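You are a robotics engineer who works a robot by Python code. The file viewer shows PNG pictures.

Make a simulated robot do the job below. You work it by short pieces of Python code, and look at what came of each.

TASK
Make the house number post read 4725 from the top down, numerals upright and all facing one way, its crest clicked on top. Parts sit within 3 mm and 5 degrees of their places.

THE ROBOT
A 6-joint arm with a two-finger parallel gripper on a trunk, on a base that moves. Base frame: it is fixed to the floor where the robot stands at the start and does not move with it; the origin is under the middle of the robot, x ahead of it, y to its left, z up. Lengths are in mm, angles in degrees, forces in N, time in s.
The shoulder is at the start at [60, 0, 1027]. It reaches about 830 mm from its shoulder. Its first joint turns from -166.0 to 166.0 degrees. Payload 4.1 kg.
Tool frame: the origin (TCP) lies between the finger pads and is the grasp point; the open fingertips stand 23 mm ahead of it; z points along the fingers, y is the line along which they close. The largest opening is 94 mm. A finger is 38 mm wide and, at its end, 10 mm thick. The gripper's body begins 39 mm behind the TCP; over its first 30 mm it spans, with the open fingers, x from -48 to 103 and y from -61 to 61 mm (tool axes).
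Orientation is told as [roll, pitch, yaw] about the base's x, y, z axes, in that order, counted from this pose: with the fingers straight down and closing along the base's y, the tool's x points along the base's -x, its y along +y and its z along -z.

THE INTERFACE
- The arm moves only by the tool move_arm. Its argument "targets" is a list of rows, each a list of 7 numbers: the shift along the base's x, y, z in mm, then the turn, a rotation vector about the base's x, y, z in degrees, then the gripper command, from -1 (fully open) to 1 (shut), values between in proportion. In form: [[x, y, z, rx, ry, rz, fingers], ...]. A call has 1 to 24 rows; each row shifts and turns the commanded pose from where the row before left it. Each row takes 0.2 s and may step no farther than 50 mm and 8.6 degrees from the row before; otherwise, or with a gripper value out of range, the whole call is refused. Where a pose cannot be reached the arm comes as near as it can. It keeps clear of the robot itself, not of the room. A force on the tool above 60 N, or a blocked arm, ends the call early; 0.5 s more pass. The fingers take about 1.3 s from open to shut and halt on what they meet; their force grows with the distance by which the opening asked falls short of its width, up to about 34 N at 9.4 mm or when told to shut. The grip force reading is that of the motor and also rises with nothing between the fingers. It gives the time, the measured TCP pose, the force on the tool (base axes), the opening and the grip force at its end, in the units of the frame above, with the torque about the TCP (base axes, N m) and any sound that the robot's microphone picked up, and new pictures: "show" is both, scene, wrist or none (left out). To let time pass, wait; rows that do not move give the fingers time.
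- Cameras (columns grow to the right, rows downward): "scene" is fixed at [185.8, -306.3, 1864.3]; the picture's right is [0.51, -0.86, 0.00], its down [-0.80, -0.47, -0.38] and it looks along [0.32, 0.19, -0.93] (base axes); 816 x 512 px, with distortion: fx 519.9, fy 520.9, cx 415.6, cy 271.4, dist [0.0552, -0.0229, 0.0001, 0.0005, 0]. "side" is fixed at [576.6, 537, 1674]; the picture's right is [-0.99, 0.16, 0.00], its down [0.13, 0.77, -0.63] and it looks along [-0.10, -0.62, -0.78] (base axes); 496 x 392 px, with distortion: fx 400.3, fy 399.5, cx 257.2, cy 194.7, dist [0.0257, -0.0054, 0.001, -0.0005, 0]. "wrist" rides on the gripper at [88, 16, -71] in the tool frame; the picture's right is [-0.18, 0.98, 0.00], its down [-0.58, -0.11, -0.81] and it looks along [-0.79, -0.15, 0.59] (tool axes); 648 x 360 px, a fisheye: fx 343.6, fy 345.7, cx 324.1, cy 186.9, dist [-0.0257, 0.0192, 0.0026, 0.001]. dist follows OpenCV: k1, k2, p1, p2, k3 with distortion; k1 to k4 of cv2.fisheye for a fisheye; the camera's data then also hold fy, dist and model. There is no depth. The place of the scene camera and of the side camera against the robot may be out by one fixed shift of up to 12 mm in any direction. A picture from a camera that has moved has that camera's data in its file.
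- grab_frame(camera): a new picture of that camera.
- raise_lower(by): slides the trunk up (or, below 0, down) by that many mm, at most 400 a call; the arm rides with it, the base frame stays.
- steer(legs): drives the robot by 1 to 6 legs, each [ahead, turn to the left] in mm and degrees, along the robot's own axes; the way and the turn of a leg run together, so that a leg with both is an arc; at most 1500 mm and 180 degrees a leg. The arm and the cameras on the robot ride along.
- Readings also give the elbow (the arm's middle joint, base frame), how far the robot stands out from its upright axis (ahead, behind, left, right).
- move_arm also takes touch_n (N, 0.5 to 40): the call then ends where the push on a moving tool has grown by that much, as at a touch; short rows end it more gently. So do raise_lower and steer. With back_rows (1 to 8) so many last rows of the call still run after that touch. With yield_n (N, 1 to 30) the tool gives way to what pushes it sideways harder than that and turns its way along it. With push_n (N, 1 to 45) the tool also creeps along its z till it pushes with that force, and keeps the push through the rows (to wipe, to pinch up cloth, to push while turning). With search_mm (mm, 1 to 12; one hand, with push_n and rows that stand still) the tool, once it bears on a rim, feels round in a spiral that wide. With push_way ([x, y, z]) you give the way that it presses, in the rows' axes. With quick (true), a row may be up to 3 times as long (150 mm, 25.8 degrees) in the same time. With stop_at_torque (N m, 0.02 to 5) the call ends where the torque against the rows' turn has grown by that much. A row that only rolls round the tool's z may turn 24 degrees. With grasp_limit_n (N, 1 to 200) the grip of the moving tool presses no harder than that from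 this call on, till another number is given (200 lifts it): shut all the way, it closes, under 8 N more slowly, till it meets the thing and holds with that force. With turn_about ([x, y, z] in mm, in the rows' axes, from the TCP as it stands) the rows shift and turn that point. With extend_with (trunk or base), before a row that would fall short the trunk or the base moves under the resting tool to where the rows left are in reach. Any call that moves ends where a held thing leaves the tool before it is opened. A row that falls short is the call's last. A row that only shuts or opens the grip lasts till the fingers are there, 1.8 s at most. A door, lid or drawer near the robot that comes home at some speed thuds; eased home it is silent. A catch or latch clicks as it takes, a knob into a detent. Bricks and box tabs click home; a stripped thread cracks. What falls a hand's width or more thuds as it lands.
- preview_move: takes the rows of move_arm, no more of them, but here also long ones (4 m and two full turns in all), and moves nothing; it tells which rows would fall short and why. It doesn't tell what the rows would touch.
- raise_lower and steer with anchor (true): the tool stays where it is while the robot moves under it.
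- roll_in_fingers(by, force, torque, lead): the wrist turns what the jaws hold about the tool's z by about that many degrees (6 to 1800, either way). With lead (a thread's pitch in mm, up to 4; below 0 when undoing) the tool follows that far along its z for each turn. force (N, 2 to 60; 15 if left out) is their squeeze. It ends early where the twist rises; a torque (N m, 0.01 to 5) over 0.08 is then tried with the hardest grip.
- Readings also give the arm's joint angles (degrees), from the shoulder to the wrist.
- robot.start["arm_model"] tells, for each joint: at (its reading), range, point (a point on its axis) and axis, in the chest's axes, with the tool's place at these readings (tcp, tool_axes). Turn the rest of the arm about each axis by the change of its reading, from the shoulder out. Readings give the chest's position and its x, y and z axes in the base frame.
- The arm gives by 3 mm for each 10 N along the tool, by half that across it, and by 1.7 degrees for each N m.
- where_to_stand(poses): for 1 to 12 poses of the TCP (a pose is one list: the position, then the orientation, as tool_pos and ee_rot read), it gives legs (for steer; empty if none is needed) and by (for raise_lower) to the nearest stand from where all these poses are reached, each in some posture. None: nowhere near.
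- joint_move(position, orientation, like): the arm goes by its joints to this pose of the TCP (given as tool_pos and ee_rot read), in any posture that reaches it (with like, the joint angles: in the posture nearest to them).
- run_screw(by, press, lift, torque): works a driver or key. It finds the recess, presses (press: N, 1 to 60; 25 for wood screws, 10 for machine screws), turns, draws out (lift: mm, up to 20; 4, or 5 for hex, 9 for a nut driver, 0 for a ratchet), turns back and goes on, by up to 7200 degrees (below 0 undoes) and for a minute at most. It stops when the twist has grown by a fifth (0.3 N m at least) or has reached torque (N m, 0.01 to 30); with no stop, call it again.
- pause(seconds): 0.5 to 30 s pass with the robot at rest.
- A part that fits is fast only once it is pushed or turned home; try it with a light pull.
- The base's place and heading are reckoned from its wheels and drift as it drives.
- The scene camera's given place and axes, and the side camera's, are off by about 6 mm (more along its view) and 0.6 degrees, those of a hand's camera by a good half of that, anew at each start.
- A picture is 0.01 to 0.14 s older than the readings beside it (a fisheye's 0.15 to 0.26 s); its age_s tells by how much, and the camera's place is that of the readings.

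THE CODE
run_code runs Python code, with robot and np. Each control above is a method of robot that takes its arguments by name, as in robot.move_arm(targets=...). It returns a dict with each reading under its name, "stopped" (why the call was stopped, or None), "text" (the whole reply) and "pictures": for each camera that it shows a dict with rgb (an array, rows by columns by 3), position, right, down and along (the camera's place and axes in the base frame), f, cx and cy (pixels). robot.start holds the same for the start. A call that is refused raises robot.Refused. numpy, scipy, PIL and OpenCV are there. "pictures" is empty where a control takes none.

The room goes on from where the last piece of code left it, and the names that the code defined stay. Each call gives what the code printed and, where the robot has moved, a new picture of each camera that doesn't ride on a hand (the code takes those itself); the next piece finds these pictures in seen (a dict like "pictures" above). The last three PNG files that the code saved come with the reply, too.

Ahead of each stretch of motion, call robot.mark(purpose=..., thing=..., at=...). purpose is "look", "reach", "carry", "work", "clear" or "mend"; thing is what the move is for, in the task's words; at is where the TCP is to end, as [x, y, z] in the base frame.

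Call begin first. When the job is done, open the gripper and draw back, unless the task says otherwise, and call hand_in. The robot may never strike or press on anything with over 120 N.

Request:
begin()

```text
The code runs in /workdir/runs/start0.
time: 0.0
tool_pos: [93.4, -370.3, 1044.2]
ee_rot: [-0.1, 0.0, 0.0]
force: [0.0, -0.3, -0.5]
ft_torque: [-0.02, 0.04, 0.0]
width: 94.0
gripper_force: 0.0
joint angles: [84.9, 3.2, 0.0, 112.9, 0.0, 64.0, -84.9]
elbow: [63.0, -51.5, 1337.6]
trunk travel left (down, up): [-457.0, 133.0]
robot x, y, heading: [1.9, 2.8, 0.1]
stands out: [255.0, 255.0, 274.0, 432.0]
chest position: [0.0, 0.4, 1027.6]
chest axes: [[1.0, 0.0, 0.0], [0.0, 1.0, 0.0], [0.0, 0.0, 1.0]]
at 0 s; pictures: scene, side
```

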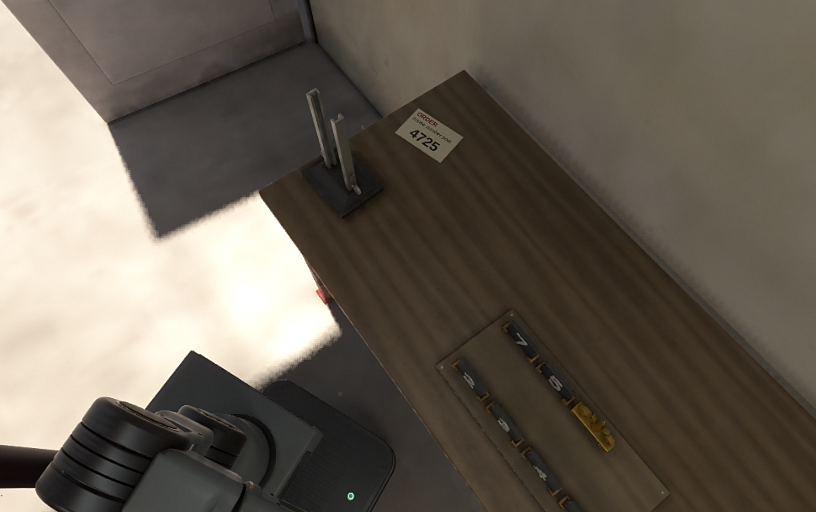

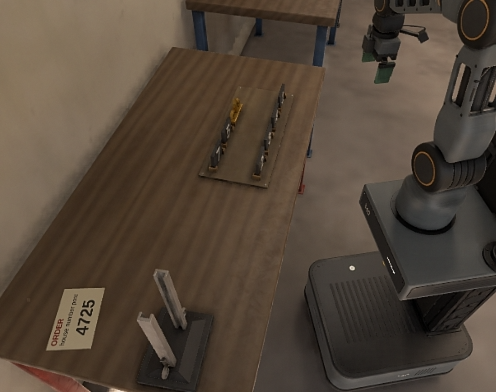

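```python
import cv2, json
from PIL import Image
print(robot.start.keys())
print(robot.start['text'])
print(robot.start['arm_model'])
for k,v in robot.start['pictures'].items():
    print(k,{a:b for a,b in v.items() if a!='rgb'}, v['rgb'].shape)
def crop(p,box,s,name):
    im=Image.fromarray(p['rgb']).crop(box); im=im.resize((im.width*s,im.height*s),Image.BICUBIC); im.save(name)
P=robot.start['pictures']
crop(P['scene'],(420,290,690,512),5,'a.png')
crop(P['scene'],(270,70,480,230),6,'b.png')
crop(P['side'],(180,70,320,200),8,'c.png')
```

```text
dict_keys(['stopped', 'text', 'time', 'tool_pos', 'ee_rot', 'force', 'ft_torque', 'width', 'gripper_force', 'joint angles', 'elbow', 'trunk travel left (down, up)', 'robot x, y, heading', 'stands out', 'chest position', 'chest axes', 'pictures', 'arm_model'])
time: 0.0
tool_pos: [93.4, -370.3, 1044.2]
ee_rot: [-0.1, 0.0, 0.0]
force: [0.0, -0.3, -0.5]
ft_torque: [-0.02, 0.04, 0.0]
width: 94.0
gripper_force: 0.0
joint angles: [84.9, 3.2, 0.0, 112.9, 0.0, 64.0, -84.9]
elbow: [63.0, -51.5, 1337.6]
trunk travel left (down, up): [-457.0, 133.0]
robot x, y, heading: [1.9, 2.8, 0.1]
stands out: [255.0, 255.0, 274.0, 432.0]
chest position: [0.0, 0.4, 1027.6]
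chest axes: [[1.0, 0.0, 0.0], [0.0, 1.0, 0.0], [0.0, 0.0, 1.0]]
{'at': [84.9, 3.18, 0.0, 112.87, 0.0, 63.95, -84.91], 'range': [[-164.0, 164.0], [-84.0, 118.0], [0.0, 0.0], [2.0, 147.0], [-164.0, 164.0], [-115.0, 115.0], [-172.0, 172.0]], 'point': [[60.0, 0.0, -160.8], [60.0, 0.0, 0.1], [60.5, -5.2, 93.6], [64.8, -53.2, 309.7], [74.8, -165.5, 295.0], [93.1, -370.5, 194.4], [93.1, -370.5, 124.4]], 'axis': [[0.0, 0.0, -1.0], [0.996, 0.0888, 0.0], [0.0, 0.0, 0.0], [0.996, 0.0888, 0.0], [0.0798, -0.8949, -0.4391], [0.996, 0.0889, -0.0001], [-0.0001, 0.0, -1.0]], 'slides': [False, False, False, False, False, False, False], 'tcp': [93.1, -370.5, 17.4], 'tool_axes': [[-1.0, -0.0001, 0.0001], [-0.0001, 1.0, 0.0], [-0.0001, 0.0, -1.0]]}
scene {'position': array([ 185.8, -306.3, 1864.3]), 'right': array([ 0.5094, -0.8606,  0.    ]), 'down': array([-0.7973, -0.472 , -0.3762]), 'along': array([ 0.3237,  0.1916, -0.9266]), 'f': 519.9, 'cx': 415.6, 'cy': 271.4, 'fy': 520.9, 'dist': array([ 0.0552, -0.0229,  0.0001,  0.0005,  0.    ]), 'model': 'radial', 'age_s': 0.067} (512, 816, 3)
wrist {'position': array([   3.1, -353.5, 1115.8]), 'right': array([0.1834, 0.983 , 0.0016]), 'down': array([ 0.5807, -0.1096,  0.8067]), 'along': array([ 0.7931, -0.147 , -0.591 ]), 'f': 343.6, 'cx': 324.1, 'cy': 186.9, 'fy': 345.7, 'dist': array([-0.0257,  0.0192,  0.0026,  0.001 ]), 'model': 'fisheye', 'age_s': 0.224} (360, 648, 3)
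side {'position': array([ 576.6,  537. , 1674. ]), 'right': array([-0.9865,  0.1637,  0.    ]), 'down': array([ 0.1276,  0.7691, -0.6263]), 'along': array([-0.1025, -0.6178, -0.7796]), 'f': 400.3, 'cx': 257.2, 'cy': 194.7, 'fy': 399.5, 'dist': array([ 0.0257, -0.0054,  0.001 , -0.0005,  0.    ]), 'model': 'radial', 'age_s': 0.06} (392, 496, 3)
at 0 s; pictures: a.png, b.png, c.png
```

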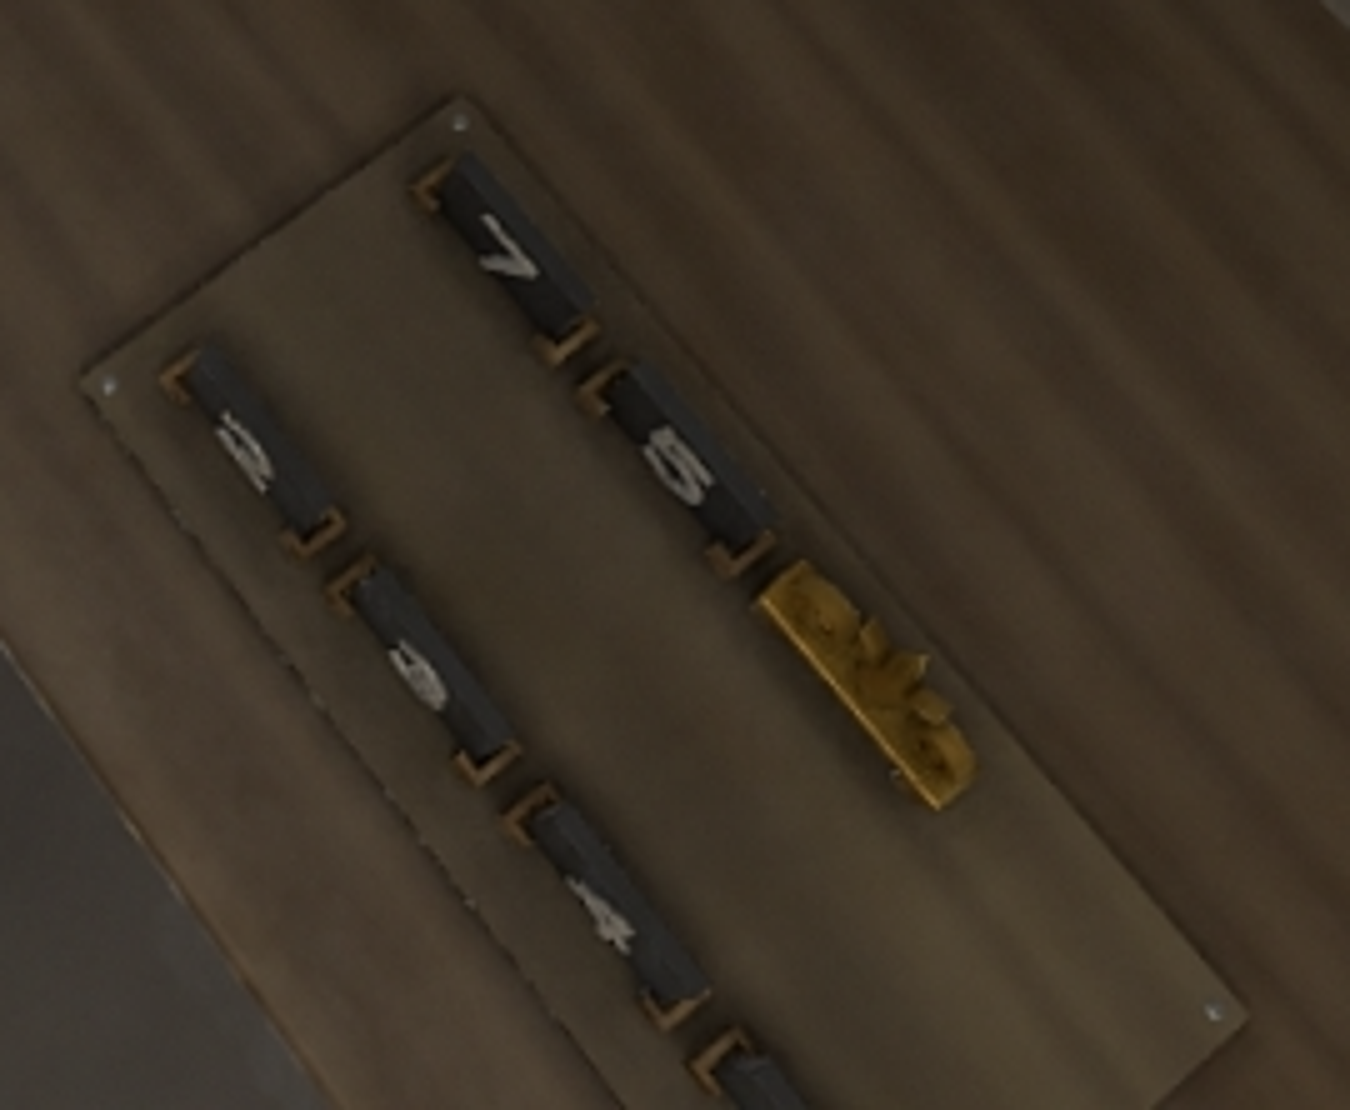

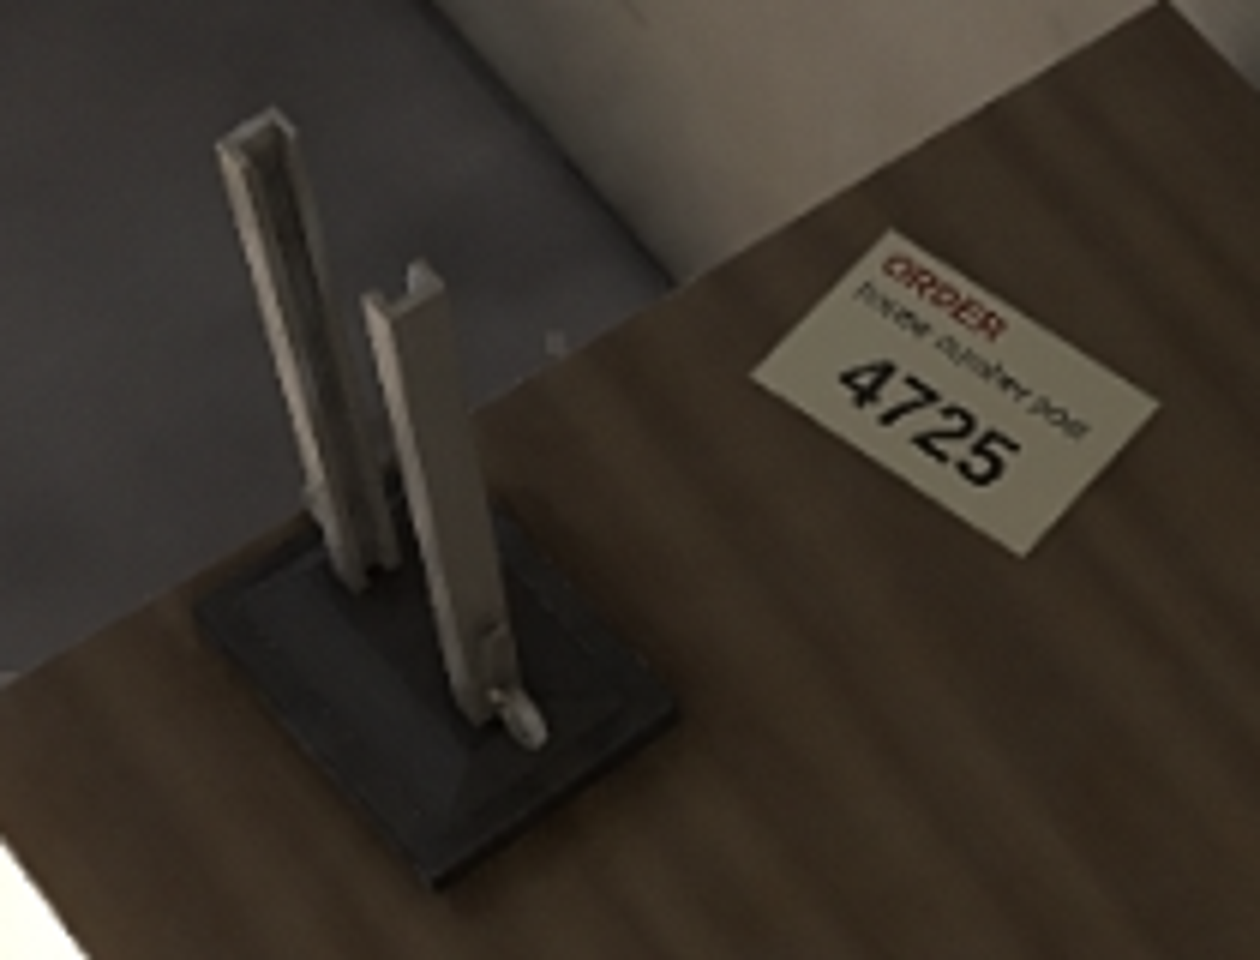

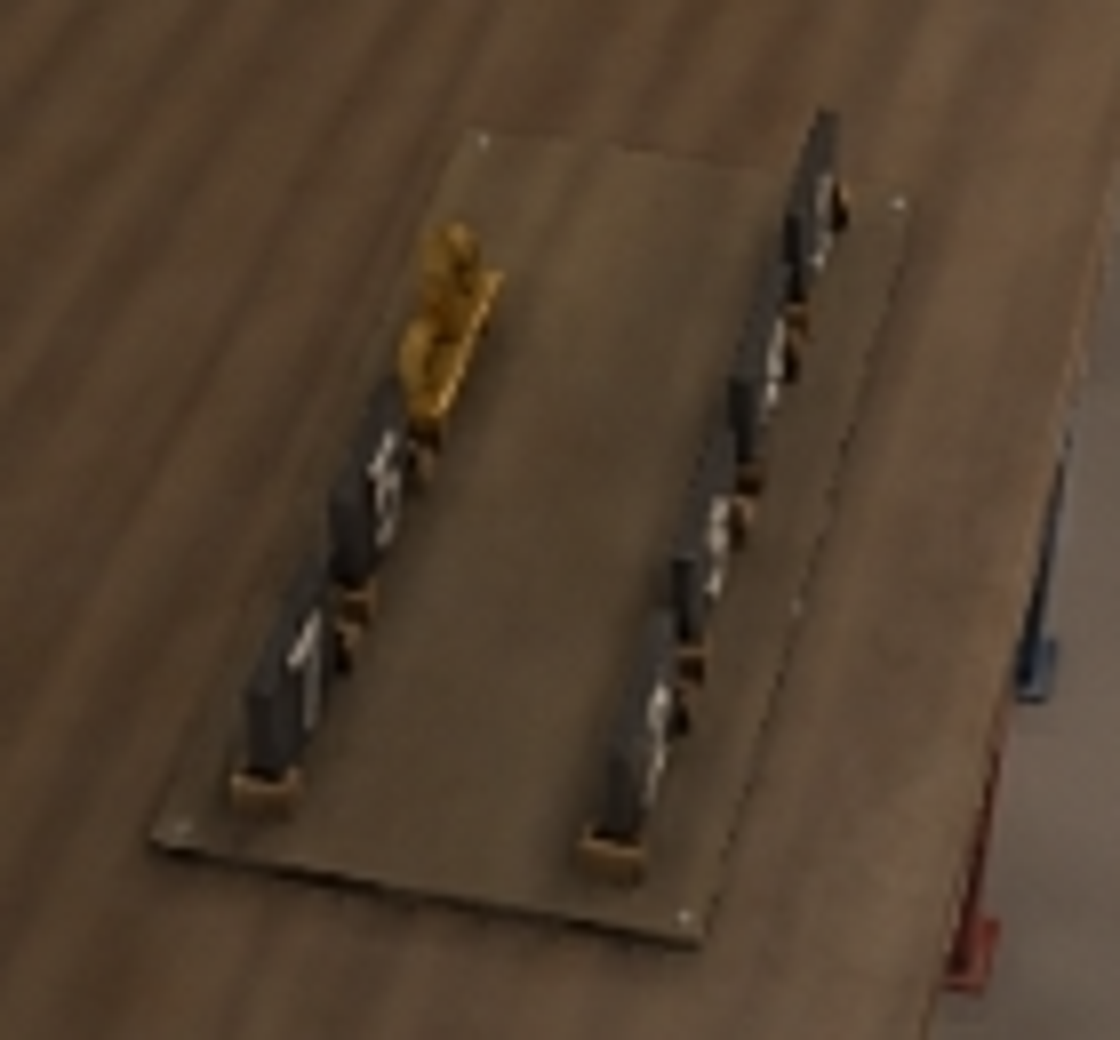

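```python
crop(P['wrist'],(0,0,648,360),2,'a.png')
crop(P['side'],(110,250,240,392),8,'b.png')
crop(P['wrist'],(250,100,550,280),4,'c.png')
```

```text
at 0 s; pictures: a.png, b.png, c.png
```

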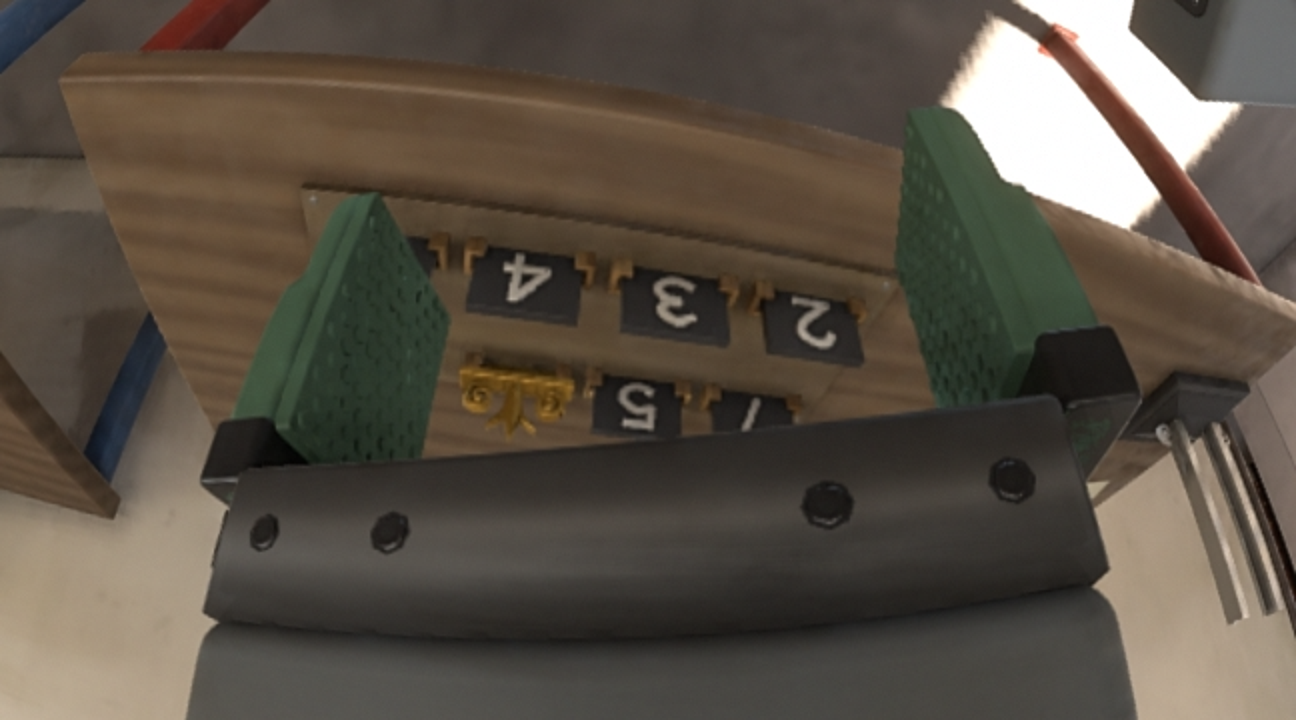

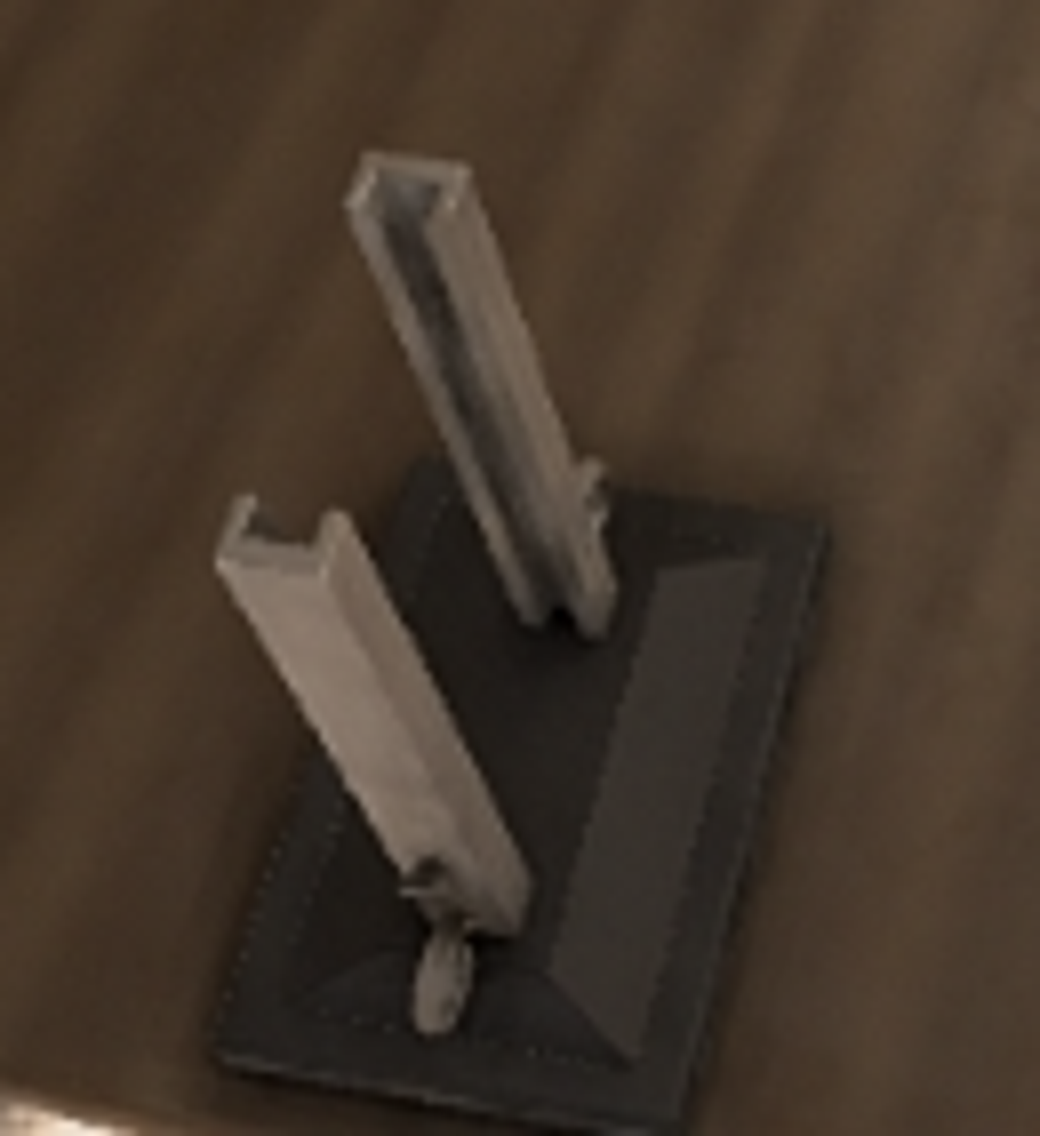

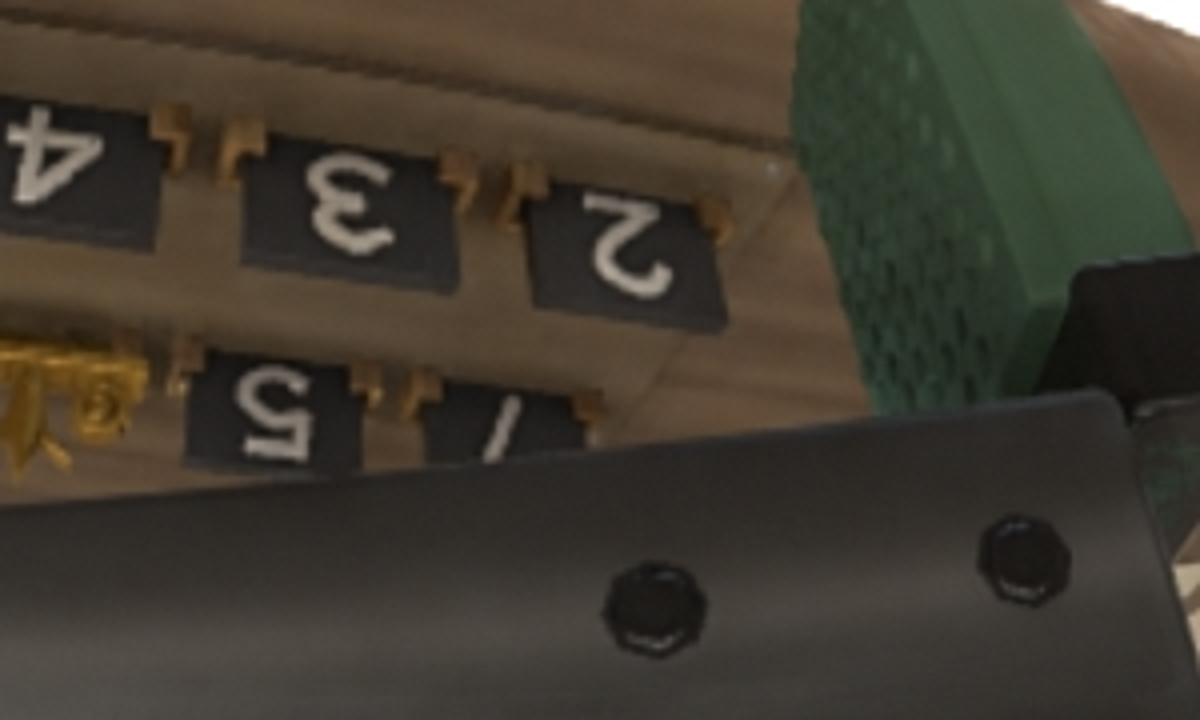

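```python
def Rm(p): return np.array([p['right'],p['down'],p['along']],float)
def Km(p): return np.array([[p['f'],0,p['cx']],[0,p.get('fy',p['f']),p['cy']],[0,0,1.]])
def ray(p,uv):
    uv=np.array(uv,float).reshape(-1,1,2)
    if p['model']=='fisheye': n=cv2.fisheye.undistortPoints(uv,Km(p),np.array(p['dist'],float))
    else: n=cv2.undistortPoints(uv,Km(p),np.array(p['dist'],float))
    n=n.reshape(-1,2); d=np.c_[n,np.ones(len(n))]@Rm(p); d/=np.linalg.norm(d,axis=1)[:,None]
    return d[0] if len(d)==1 else d
def proj(p,X):
    X=np.array(X,float).reshape(-1,3); c=(X-p['position'])@Rm(p).T
    if p['model']=='fisheye':
        r=np.hypot(c[:,0],c[:,1]); th=np.arctan2(r,c[:,2]); k=p['dist']
        td=th*(1+k[0]*th**2+k[1]*th**4+k[2]*th**6+k[3]*th**8)
        uv=np.c_[p['f']*td*c[:,0]/r+p['cx'],p['fy']*td*c[:,1]/r+p['cy']]
    else:
        uv=cv2.projectPoints(c,np.zeros(3),np.zeros(3),Km(p),np.array(p['dist'],float))[0].reshape(-1,2)
    return uv[0] if len(uv)==1 else uv
def tri(*obs):
    A=np.zeros((3,3));b=np.zeros(3)
    for p,uv in obs:
        d=ray(p,uv);M=np.eye(3)-np.outer(d,d);A+=M;b+=M@p['position']
    X=np.linalg.solve(A,b)
    return X.round(1),[ (proj(p,X)-uv).round(1) for p,uv in obs]
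def onz(p,uv,z):
    d=ray(p,uv); return p['position']+d*(z-p['position'][2])/d[2]
def c2(box,s,xy): return np.array([box[0]+(xy[0]+.5)/s-.5, box[1]+(xy[1]+.5)/s-.5])
sa=lambda *xy:c2((420,290),5,xy); sb=lambda *xy:c2((270,70),6,xy); sc=lambda *xy:c2((180,70),8,xy); sd=lambda *xy:c2((110,250),8,xy)
S,D,W=P['scene'],P['side'],P['wrist']
print('tray screws')
print(tri((S,sa(460,122)),(D,sc(182,828))))
print(tri((S,sa(109,386)),(D,sc(685,916))))
print(tri((S,sa(1214,1012)),(D,sc(483,140))))
print('screw 2 w', tri((S,sa(109,386)),(D,sc(685,916)),(W,c2((250,100),4,(772,169)))))
print('screw 4 w', tri((D,sc(898,204)),(W,c2((0,0),2,(313,199)))))
print('rail far outer front',tri((S,sb(218,148)),(D,sd(328,572))))
print('rail far outer back',tri((S,sb(276,108)),(D,sd(218,560))))
print('rail near outer front',tri((S,sb(388,318)),(D,sd(468,163))))
print('rail near outer back',tri((S,sb(444,288)),(D,sd(366,153))))
print('base corner',tri((S,sb(436,878)),(D,sd(826,522))))
print('base corner',tri((S,sb(678,705)),(D,sd(416,460))))
print('rail near foot front inner',tri((S,sb(456,700)),(D,sd(596,640))))
print('rail far foot front',tri((S,sb(358,592)),(D,sd(532,890))))
```

```text
tray screws
(array([ 604.6, -314.2,  739.9]), [array([ 1.6, -1.4]), array([1.4, 0.5])])
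(array([ 419.2, -237.1,  741.3]), [array([ 1.6, -1.2]), array([1.4, 0.4])])
(array([ 428.4, -729. ,  741.4]), [array([ 1.9, -1.6]), array([1.2, 0.5])])
screw 2 w (array([ 418.9, -235.7,  742.6]), [array([ 1. , -1.6]), array([1.5, 0.5]), array([-1. ,  0.3])])
screw 4 w (array([ 246.7, -656.5,  737.1]), [array([0.1, 0.2]), array([-0.3,  0.4])])
rail far outer front (array([ 706.4,  256.6, 1016. ]), [array([ 1.6, -1.5]), array([2.6, 0.8])])
rail far outer back (array([ 729.7,  249.7, 1015.7]), [array([ 1.3, -1.3]), array([2.2, 0.7])])
rail near outer front (array([ 675.5,  167. , 1019.3]), [array([ 1.4, -1.3]), array([2.1, 0.7])])
rail near outer back (array([ 697.8,  159.4, 1016.4]), [array([ 1.7, -1.7]), array([2.6, 0.9])])
base corner (array([615.1, 150.2, 746.2]), [array([ 1.5, -1.2]), array([1.9, 0.6])])
base corner (array([735. , 109.7, 744.2]), [array([ 1.6, -1.4]), array([2.1, 0.7])])
rail near foot front inner (array([681.6, 181.4, 763.2]), [array([ 1.7, -1.4]), array([2.3, 0.7])])
rail far foot front (array([703.6, 245.8, 760.9]), [array([ 1.3, -1. ]), array([1.8, 0.6])])
at 0 s; pictures: none, as the robot has not moved
```

```python
wa=lambda *xy:c2((0,0),2,xy); wc=lambda *xy:c2((250,100),4,xy)
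print('2 top left front',tri((S,sa(190,366)),(W,wc(724,322))), tri((S,sa(190,366)),(D,sc(636,762))))
print('2 top right front',tri((S,sa(316,516)),(W,wc(534,298))))
print('5 top left front',tri((S,sa(624,374)),(W,wc(362,462))))
print('5 top right front',tri((S,sa(756,534)),(W,wc(186,456))))
print('4 top left front',tri((S,sa(546,816)),(W,wc(158,240))))
print('4 top right front',tri((S,sa(690,1004)),(W,wa(467,305))))
print('crest tip',tri((S,sa(926,655)),(W,wa(508,438))))
for uv in [(259,192),(330,297),(400,396),(484,510),(465,70),(815,418)]:
    print(uv,onz(S,uv,735).round())
for uv in [(325,68),(290,230),(256,388)]:
    print(uv,onz(D,uv,735).round())
def G(p,g=2.2):
    return np.clip(255*(p['rgb']/255.)**(1/g),0,255).astype(np.uint8)
def crop(p,box,s,name,g=1.0,pts=None,lines=None):
    im=Image.fromarray(G(p,g)).crop(box); im=np.array(im.resize((im.width*s,im.height*s),Image.BICUBIC))
    f=lambda uv:tuple(int(round(16*((uv[i]-box[i]+.5)*s-.5))) for i in (0,1))
    for X in (pts if pts is not None else []):
        cv2.circle(im,f(proj(p,X)),32,(255,0,0),-1,cv2.LINE_AA,4)
    for A,B in (lines or []):
        q=proj(p,np.linspace(A,B,8))
        for i in range(7): cv2.line(im,f(q[i]),f(q[i+1]),(0,255,0),1,cv2.LINE_AA,4)
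    Image.fromarray(im).save(name)
crop(S,(490,305,630,465),8,'a.png',1.7)
poses=[[702,208,1110,0,0,70],[702,208,980,0,0,70],[560,-350,790,0,0,67],[480,-545,790,0,0,67],[330,-490,790,0,0,67],[410,-290,790,0,0,67]]
print(robot.where_to_stand(poses=poses))
for q in poses: q[5]-=180
print(robot.where_to_stand(poses=poses))
```

```text
2 top left front (array([ 425.2, -265.9,  810.7]), [array([0.8, 0.3]), array([ 1.1, -0.3])]) (array([ 432.6, -265.7,  798.9]), [array([ 2. , -1.6]), array([1.7, 0.5])])
2 top right front (array([ 398.2, -338. ,  810.2]), [array([0.9, 0.4]), array([ 1.2, -0.3])])
5 top left front (array([ 515.6, -419. ,  799. ]), [array([0.4, 0.3]), array([ 0.5, -0.1])])
5 top right front (array([ 481.4, -489.6,  808.8]), [array([0.4, 0.3]), array([ 0.5, -0.1])])
4 top left front (array([ 343.7, -464.1,  809.4]), [array([0.5, 0.4]), array([ 0.8, -0.1])])
4 top right front (array([ 312.4, -536.3,  810.3]), [array([-0.1, -0.1]), array([-0.1, -0. ])])
crest tip (array([ 470.3, -561.9,  818.2]), [array([0.3, 0.3]), array([ 0.4, -0. ])])
(259, 192) [565. 370. 735.]
(330, 297) [426.  64. 735.]
(400, 396) [ 317. -190.  735.]
(484, 510) [ 215. -444.  735.]
(465, 70) [1164.  115.  735.]
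(815, 418) [ 719. -944.  735.]
(325, 68) [  76. -809.  735.]
(290, 230) [383. -66. 735.]
(256, 388) [543. 321. 735.]
{'stopped': None, 'text': 'legs: [[0.0, -18.4], [237.2, 0.0], [0.0, 18.4]]\nby: 100.0', 'legs': [[0.0, -18.4], [237.2, 0.0], [0.0, 18.4]], 'by': 100.0, 'pictures': {}}
{'stopped': None, 'text': 'legs: [[0.0, -18.4], [237.2, 0.0], [0.0, 18.4]]\nby: 100.0', 'legs': [[0.0, -18.4], [237.2, 0.0], [0.0, 18.4]], 'by': 100.0, 'pictures': {}}
at 0 s; pictures: scene, side, a.png
```

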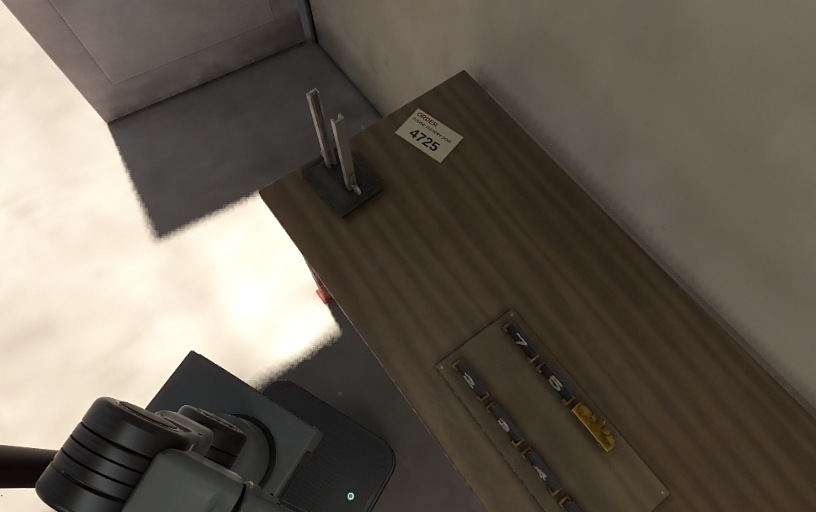

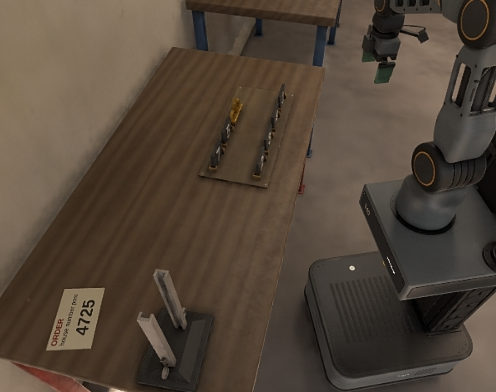

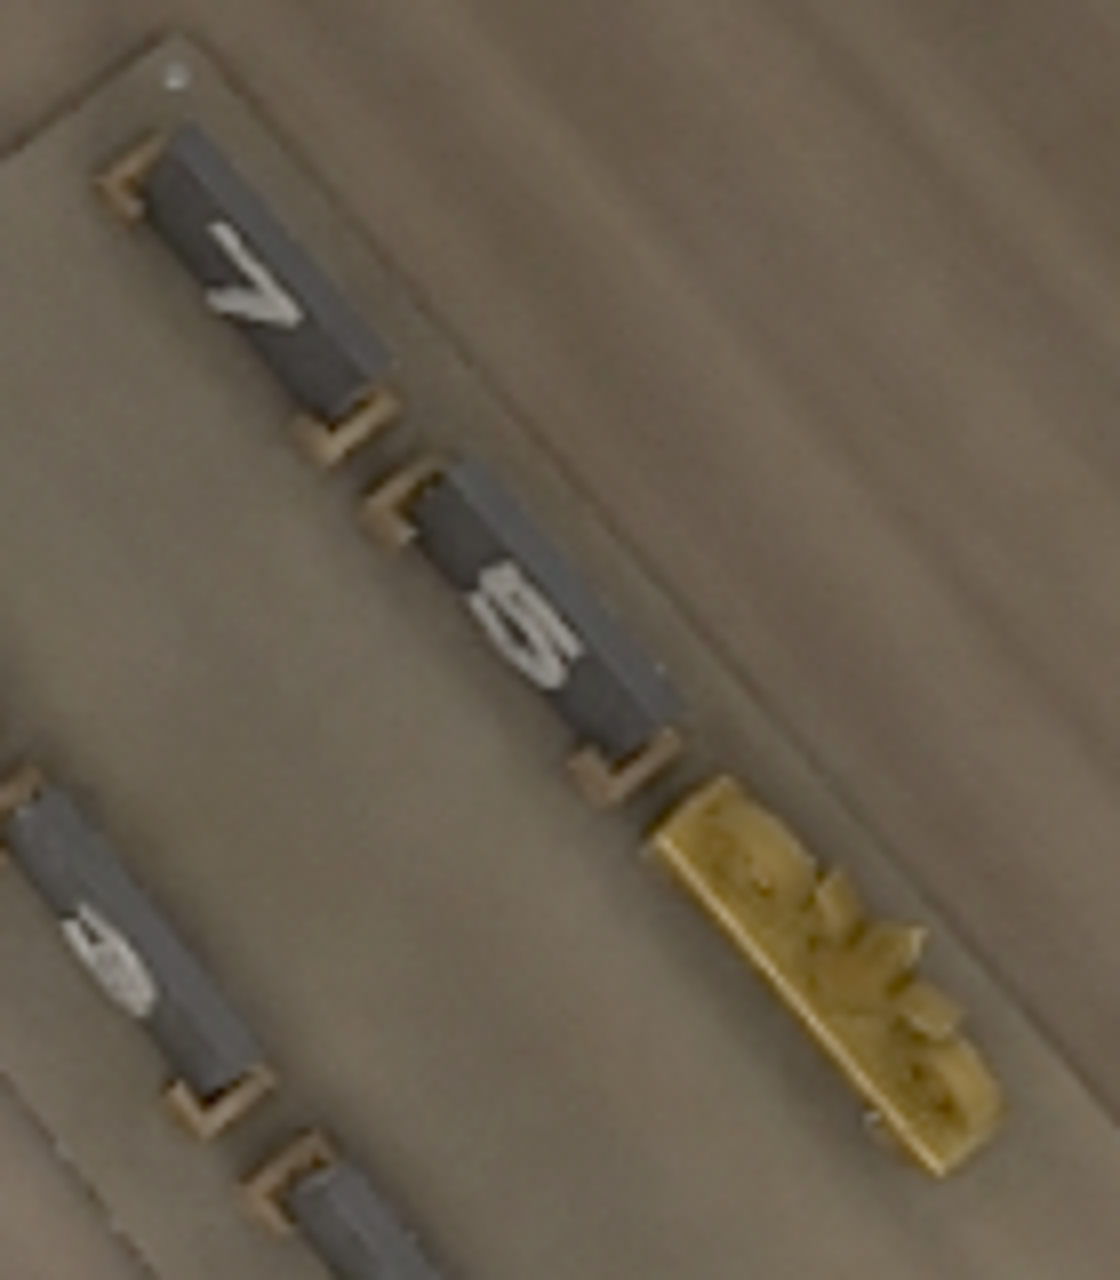

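```python
print('platform',tri((S,(193,351)),(D,(402,297))),tri((S,(322,430)),(D,(363,186))))
obs=[('start',robot.start)]
robot.mark(purpose='reach',thing='numeral tile 5',at=[505,-455,800])
r=robot.steer(legs=[[150,-21]])
print(r['text'])
w=robot.grab_frame(camera='wrist'); print(w.keys())
```

```text
platform (array([179.1, 207.3, 813.9]), [array([ 4.1, -1.9]), array([3.9, 0.7])]) (array([ 177.8, -106.9,  839.8]), [array([ 0.3, -0.2]), array([0.2, 0. ])])
time: 1.7
tool_pos: [101.6, -406.1, 1045.2]
ee_rot: [0.0, 0.0, -20.6]
force: [-0.1, 0.3, -0.3]
ft_torque: [-0.01, 0.02, 0.02]
width: 94.0
gripper_force: 0.1
joint angles: [84.9, 3.3, 0.0, 112.8, 0.0, 63.9, -84.9]
elbow: [186.8, -98.2, 1334.7]
trunk travel left (down, up): [-457.0, 133.0]
robot x, y, heading: [148.1, -24.5, -20.6]
stands out: [258.0, 255.0, 274.0, 432.0]
chest position: [144.2, -26.7, 1027.2]
chest axes: [[0.9362, -0.3516, -0.0002], [0.3516, 0.9362, 0.0], [0.0001, -0.0001, 1.0]]
dict_keys(['stopped', 'text', 'taken', 'pictures'])
at 2 s; pictures: scene, side
```

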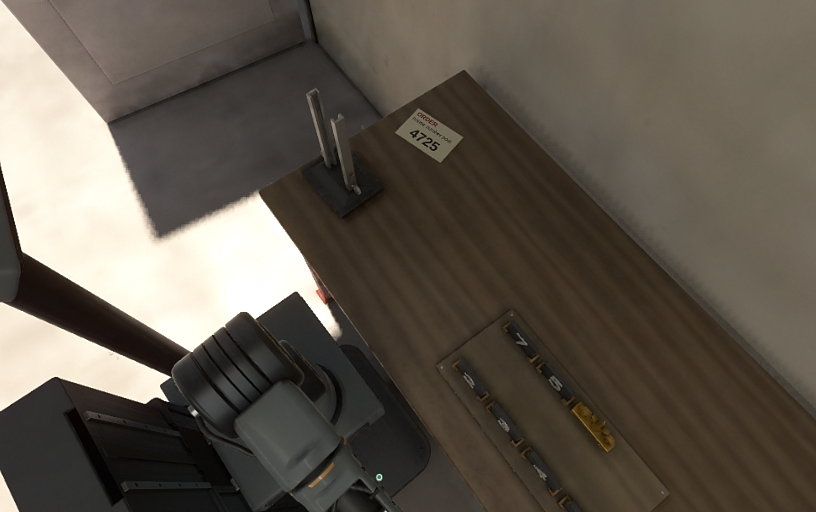

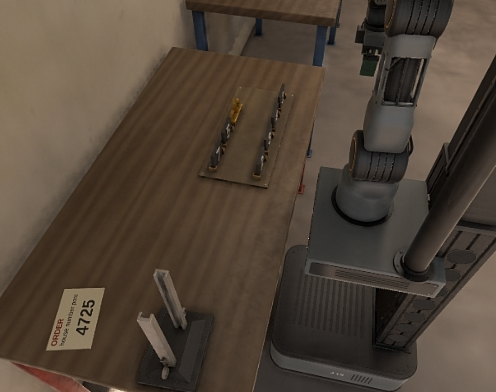

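```python
from scipy.spatial.transform import Rotation as Rot
R0=np.diag([-1.,1,-1])
def Rtool(e): return Rot.from_euler('xyz',e,degrees=True).as_matrix()@R0
last=r
shots={}
def snap(name):
    p=robot.grab_frame(camera='wrist')['pictures']['wrist']; p=dict(p)
    p['tool_pos']=np.array(last['tool_pos'],float); p['ee_rot']=np.array(last['ee_rot'],float); p['width']=last['width']
    shots[name]=p; return p
snap('w0')
def gcmd(w): return float(np.clip(1-2*w/94.,-1,1))
cmd={'p':np.array(r['tool_pos'],float),'e':np.array(r['ee_rot'],float),'g':-1.}
def rows_to(way,e,g=None,step=40,rstep=7.5,ease=True,nmin=1):
    pts=np.array([cmd['p']]+[np.array(q,float) for q in way])
    if len(pts)>2:   # round the corners
        for _ in range(3):
            n=[pts[0]]
            for i in range(len(pts)-1):
                if i>0: n.append(.75*pts[i]+.25*pts[i+1])
                if i<len(pts)-2: n.append(.25*pts[i]+.75*pts[i+1])
            n.append(pts[-1]); pts=np.array(n)
    s=np.r_[0,np.cumsum(np.linalg.norm(np.diff(pts,axis=0),axis=1))]
    rv=(Rot.from_euler('xyz',e,degrees=True)*Rot.from_euler('xyz',cmd['e'],degrees=True).inv()).as_rotvec(degrees=True)
    need=max(s[-1]/step,np.linalg.norm(rv)/rstep)
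    n=max(nmin,int(np.ceil(need+(1 if ease and need>1.5 else 0))))
    wt=np.ones(n)
    if ease and n>2: wt[0]=wt[-1]=.5
    u=np.r_[0,np.cumsum(wt)]/wt.sum()
    Q=np.array([np.interp(u*s[-1],s,pts[:,k]) for k in range(3)]).T
    g=cmd['g'] if g is None else g
    return [list(map(float,np.r_[Q[i+1]-Q[i],rv*(u[i+1]-u[i]),g])) for i in range(n)]
def short(r):
    return ' | '.join(l for l in r['text'].split('\n') if not l.startswith(('chest','stands','elbow','robot x')))
def go(way,e=None,g=None,step=40,rstep=7.5,ease=True,nmin=1,hold=0,**kw):
    global last
    e=cmd['e'] if e is None else np.array(e,float)
    rows=rows_to(way,e,g,step,rstep,ease,nmin)
    rows+= [[0,0,0,0,0,0,rows[-1][6]]]*hold
    r=robot.move_arm(targets=rows,**kw); last=r
    cmd['g']=rows[-1][6]
    if r['stopped'] is None: cmd['p']=np.array(way[-1],float); cmd['e']=e
    else: cmd['p']=np.array(r['tool_pos'],float); cmd['e']=np.array(r['ee_rot'],float)
    print(short(r)); return r
print(robot.preview_move(targets=rows_to([[350,-480,950],[500,-465,870]],[0,0,67],gcmd(50)))['text'])
robot.mark(purpose='reach',thing='numeral tile 5',at=[505,-455,805])
go([[370,-470,935]],[0,0,38],gcmd(60))
p=snap('w1'); crop(p,(0,0,648,360),2,'a.png',1.3)
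```

```text
every row is in reach
time: 4.1 | tool_pos: [370.1, -470.4, 935.0] | ee_rot: [-0.2, 0.0, 38.1] | force: [0.0, -0.1, -0.1] | ft_torque: [-0.01, -0.03, -0.01] | width: 59.9 | gripper_force: 0.1 | joint angles: [47.5, 25.8, 0.0, 102.7, 0.1, 51.4, -106.2] | joints allow a turn about the tool's z of: [270.0, -60.0] | trunk travel left (down, up): [-457.0, 133.0]
at 4 s; pictures: scene, side, a.png
```

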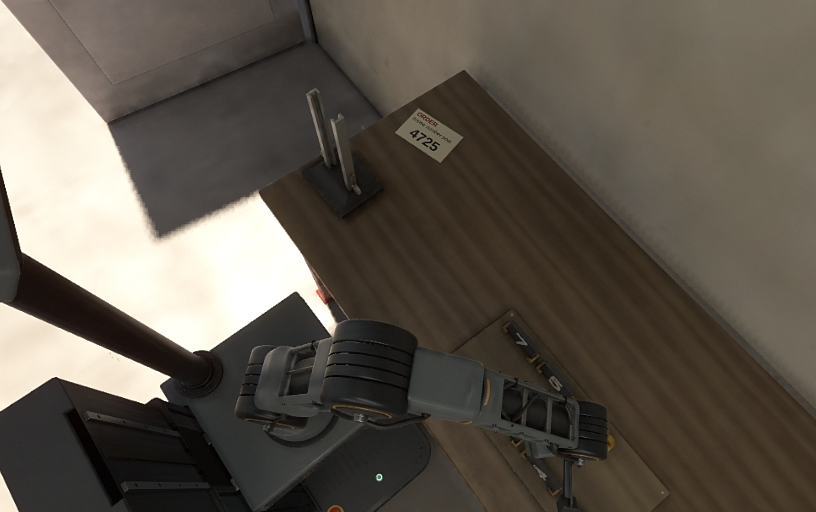

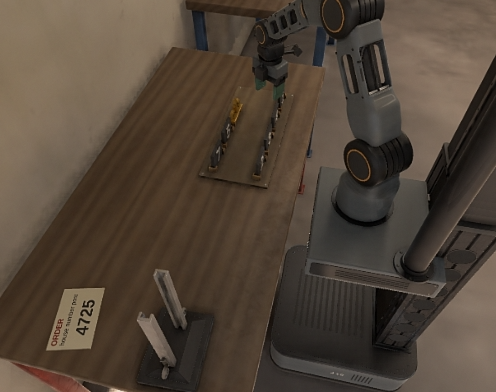

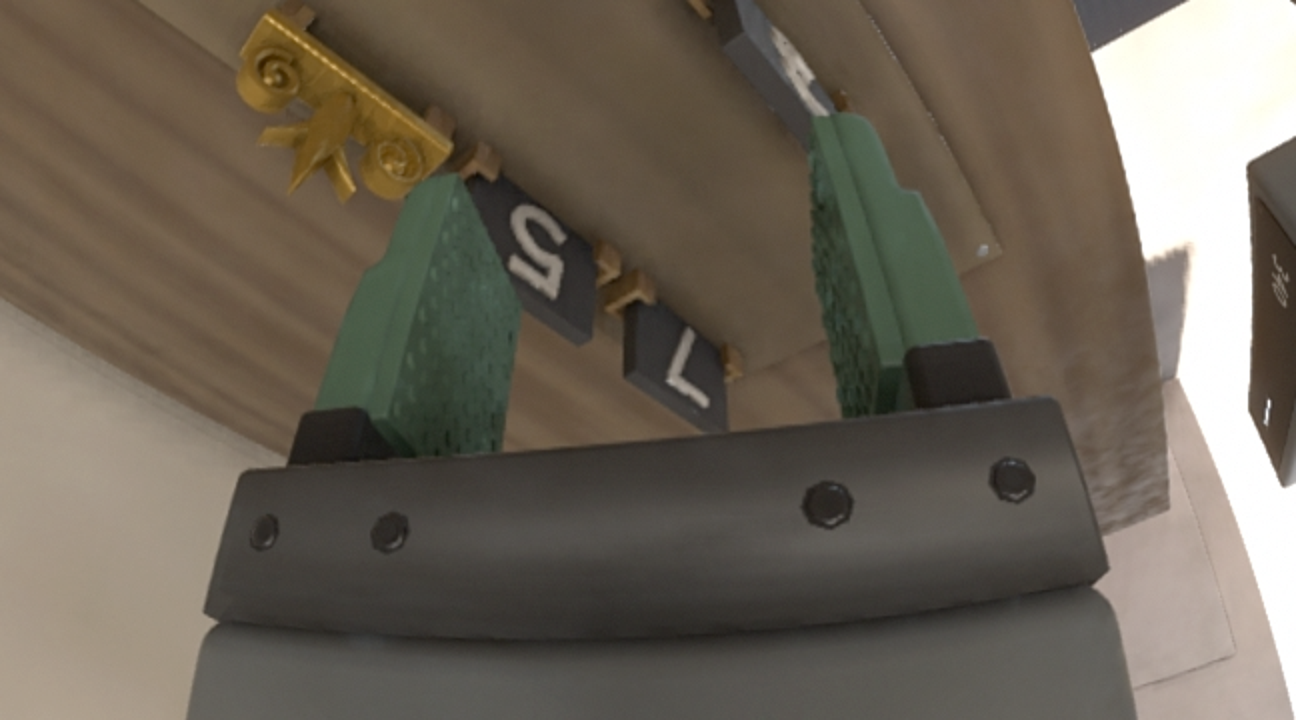

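```python
print(tri((shots['w1'],wa(289,194)),(S,sa(926,655))))
print(tri((shots['w1'],wa(983,250)),(S,sa(109,386))))
go([[450,-478,900],[493,-479,858]],[0,0,67],gcmd(50))
p=snap('w2'); crop(p,(0,0,648,360),2,'a.png',1.3)
crop(shots['w0'],(0,0,648,360),2,'b.png',1.3)
```

```text
(array([ 467.1, -559.8,  830.7]), [array([2. , 0.3]), array([0.8, 0.5])])
(array([ 415.8, -236.2,  745.5]), [array([ 1.1, -0.9]), array([ 0.5, -0.5])])
time: 5.6 | tool_pos: [492.5, -479.3, 857.3] | ee_rot: [0.2, 0.0, 67.0] | force: [-0.5, -0.3, 0.5] | ft_torque: [0.02, -0.06, -0.02] | width: 50.2 | gripper_force: 0.1 | joint angles: [35.2, 44.0, 0.0, 86.9, -0.2, 49.3, -122.6] | joints allow a turn about the tool's z of: [290.0, -50.0] | trunk travel left (down, up): [-457.0, 133.0]
at 6 s; pictures: scene, side, a.png, b.png
```

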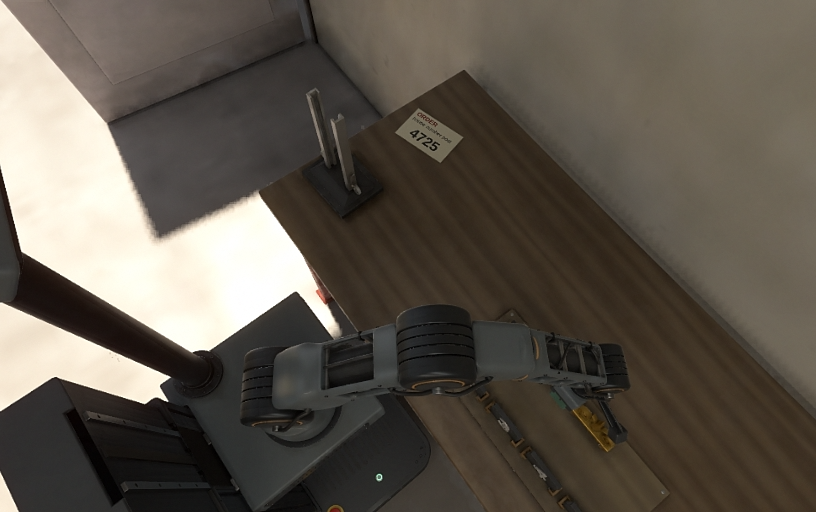

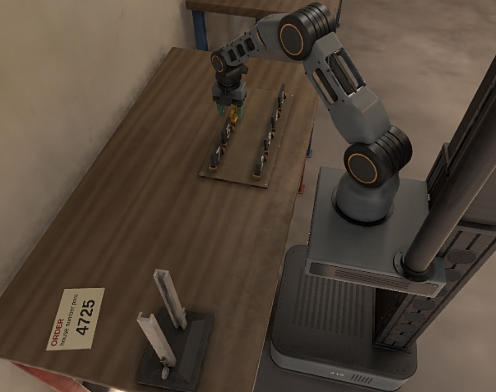

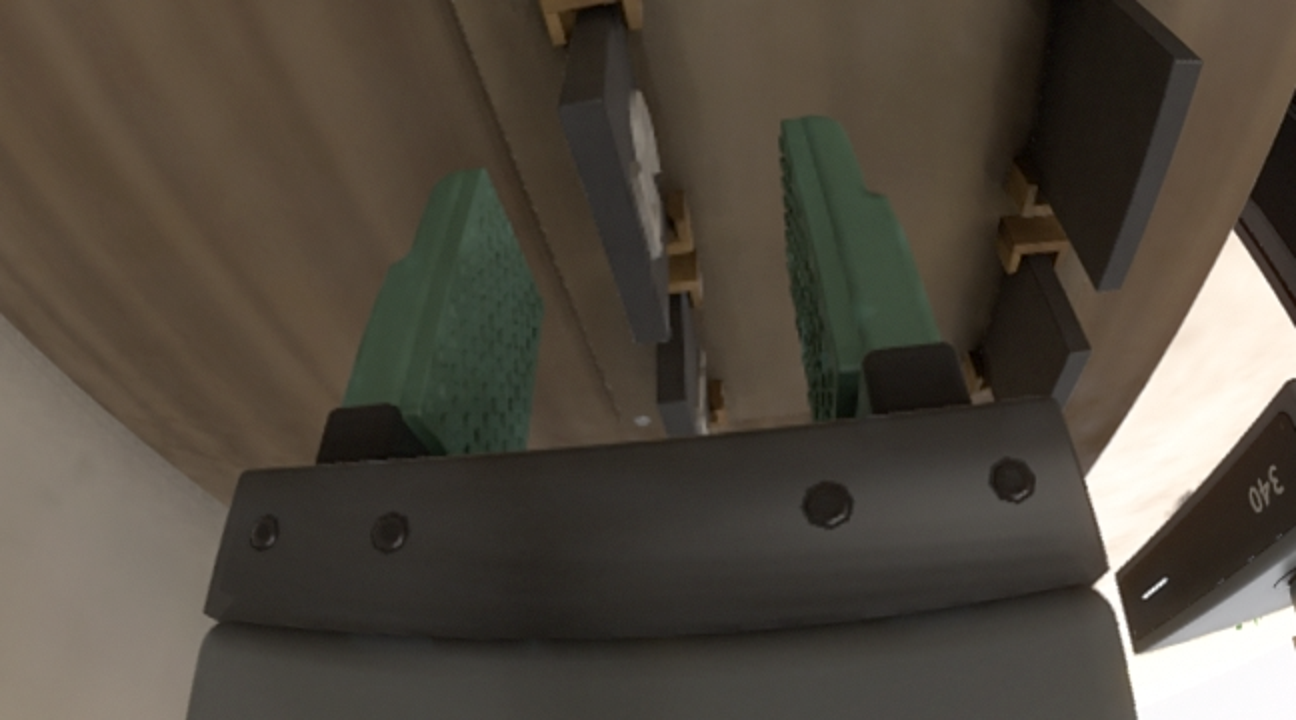

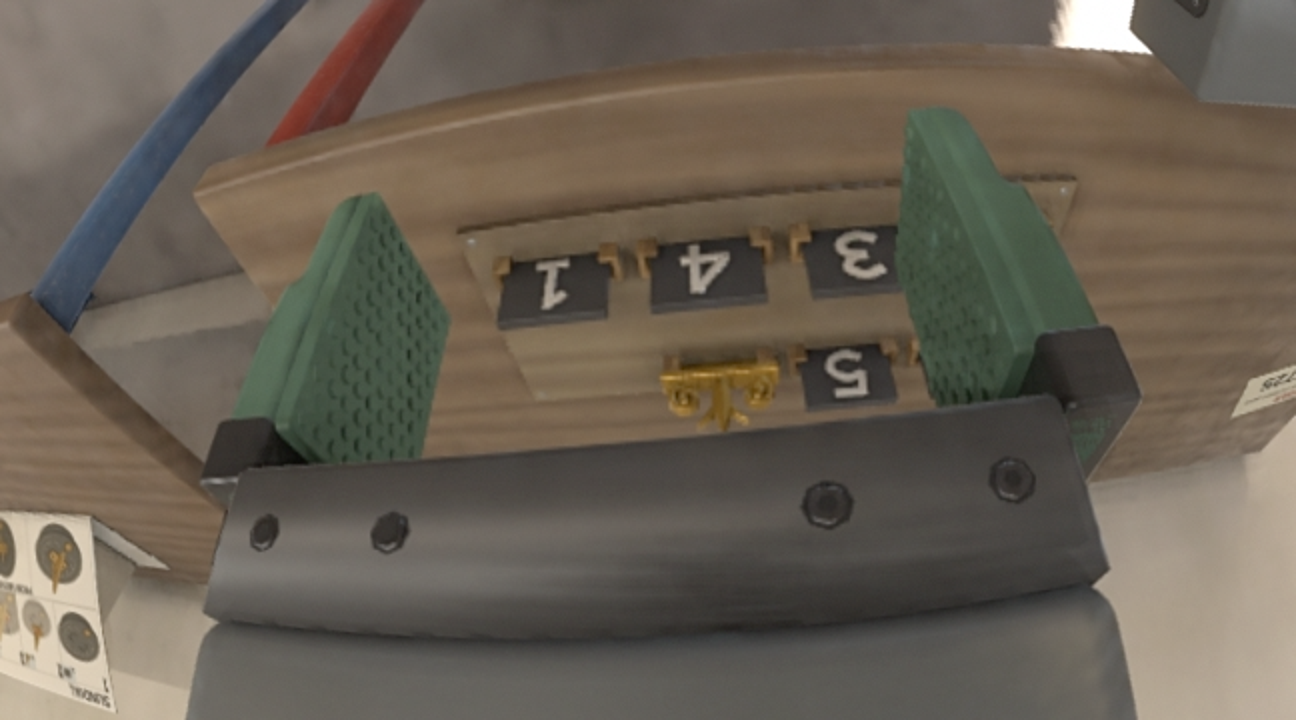

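```python
crop(shots['w2'],(200,0,460,230),5,'a.png',1.8)
crop(shots['w1'],(190,40,450,230),5,'b.png',1.8)
crop(shots['w0'],(215,80,555,225),4,'c.png',1.6)
for k,p in shots.items():
    Rt=Rtool(p['ee_rot']); print(k,(p['position']-p['tool_pos'])@Rt,(Rm(p)@Rt).round(4).tolist())
```

```text
w0 [ 87.87624064  17.5004666  -71.2       ] [[-0.1835, 0.983, 0.0012], [-0.5807, -0.1074, -0.8069], [-0.7931, -0.1488, 0.5907]]
w1 [ 86.74736225  16.18265224 -69.75691298] [[-0.1849, 0.9828, -0.0023], [-0.5796, -0.111, -0.8073], [-0.7937, -0.1479, 0.5901]]
w2 [ 88.43203224  16.37537374 -70.54326905] [[-0.1843, 0.9829, -0.001], [-0.5814, -0.1099, -0.8061], [-0.7924, -0.148, 0.5918]]
at 6 s; pictures: a.png, b.png, c.png
```

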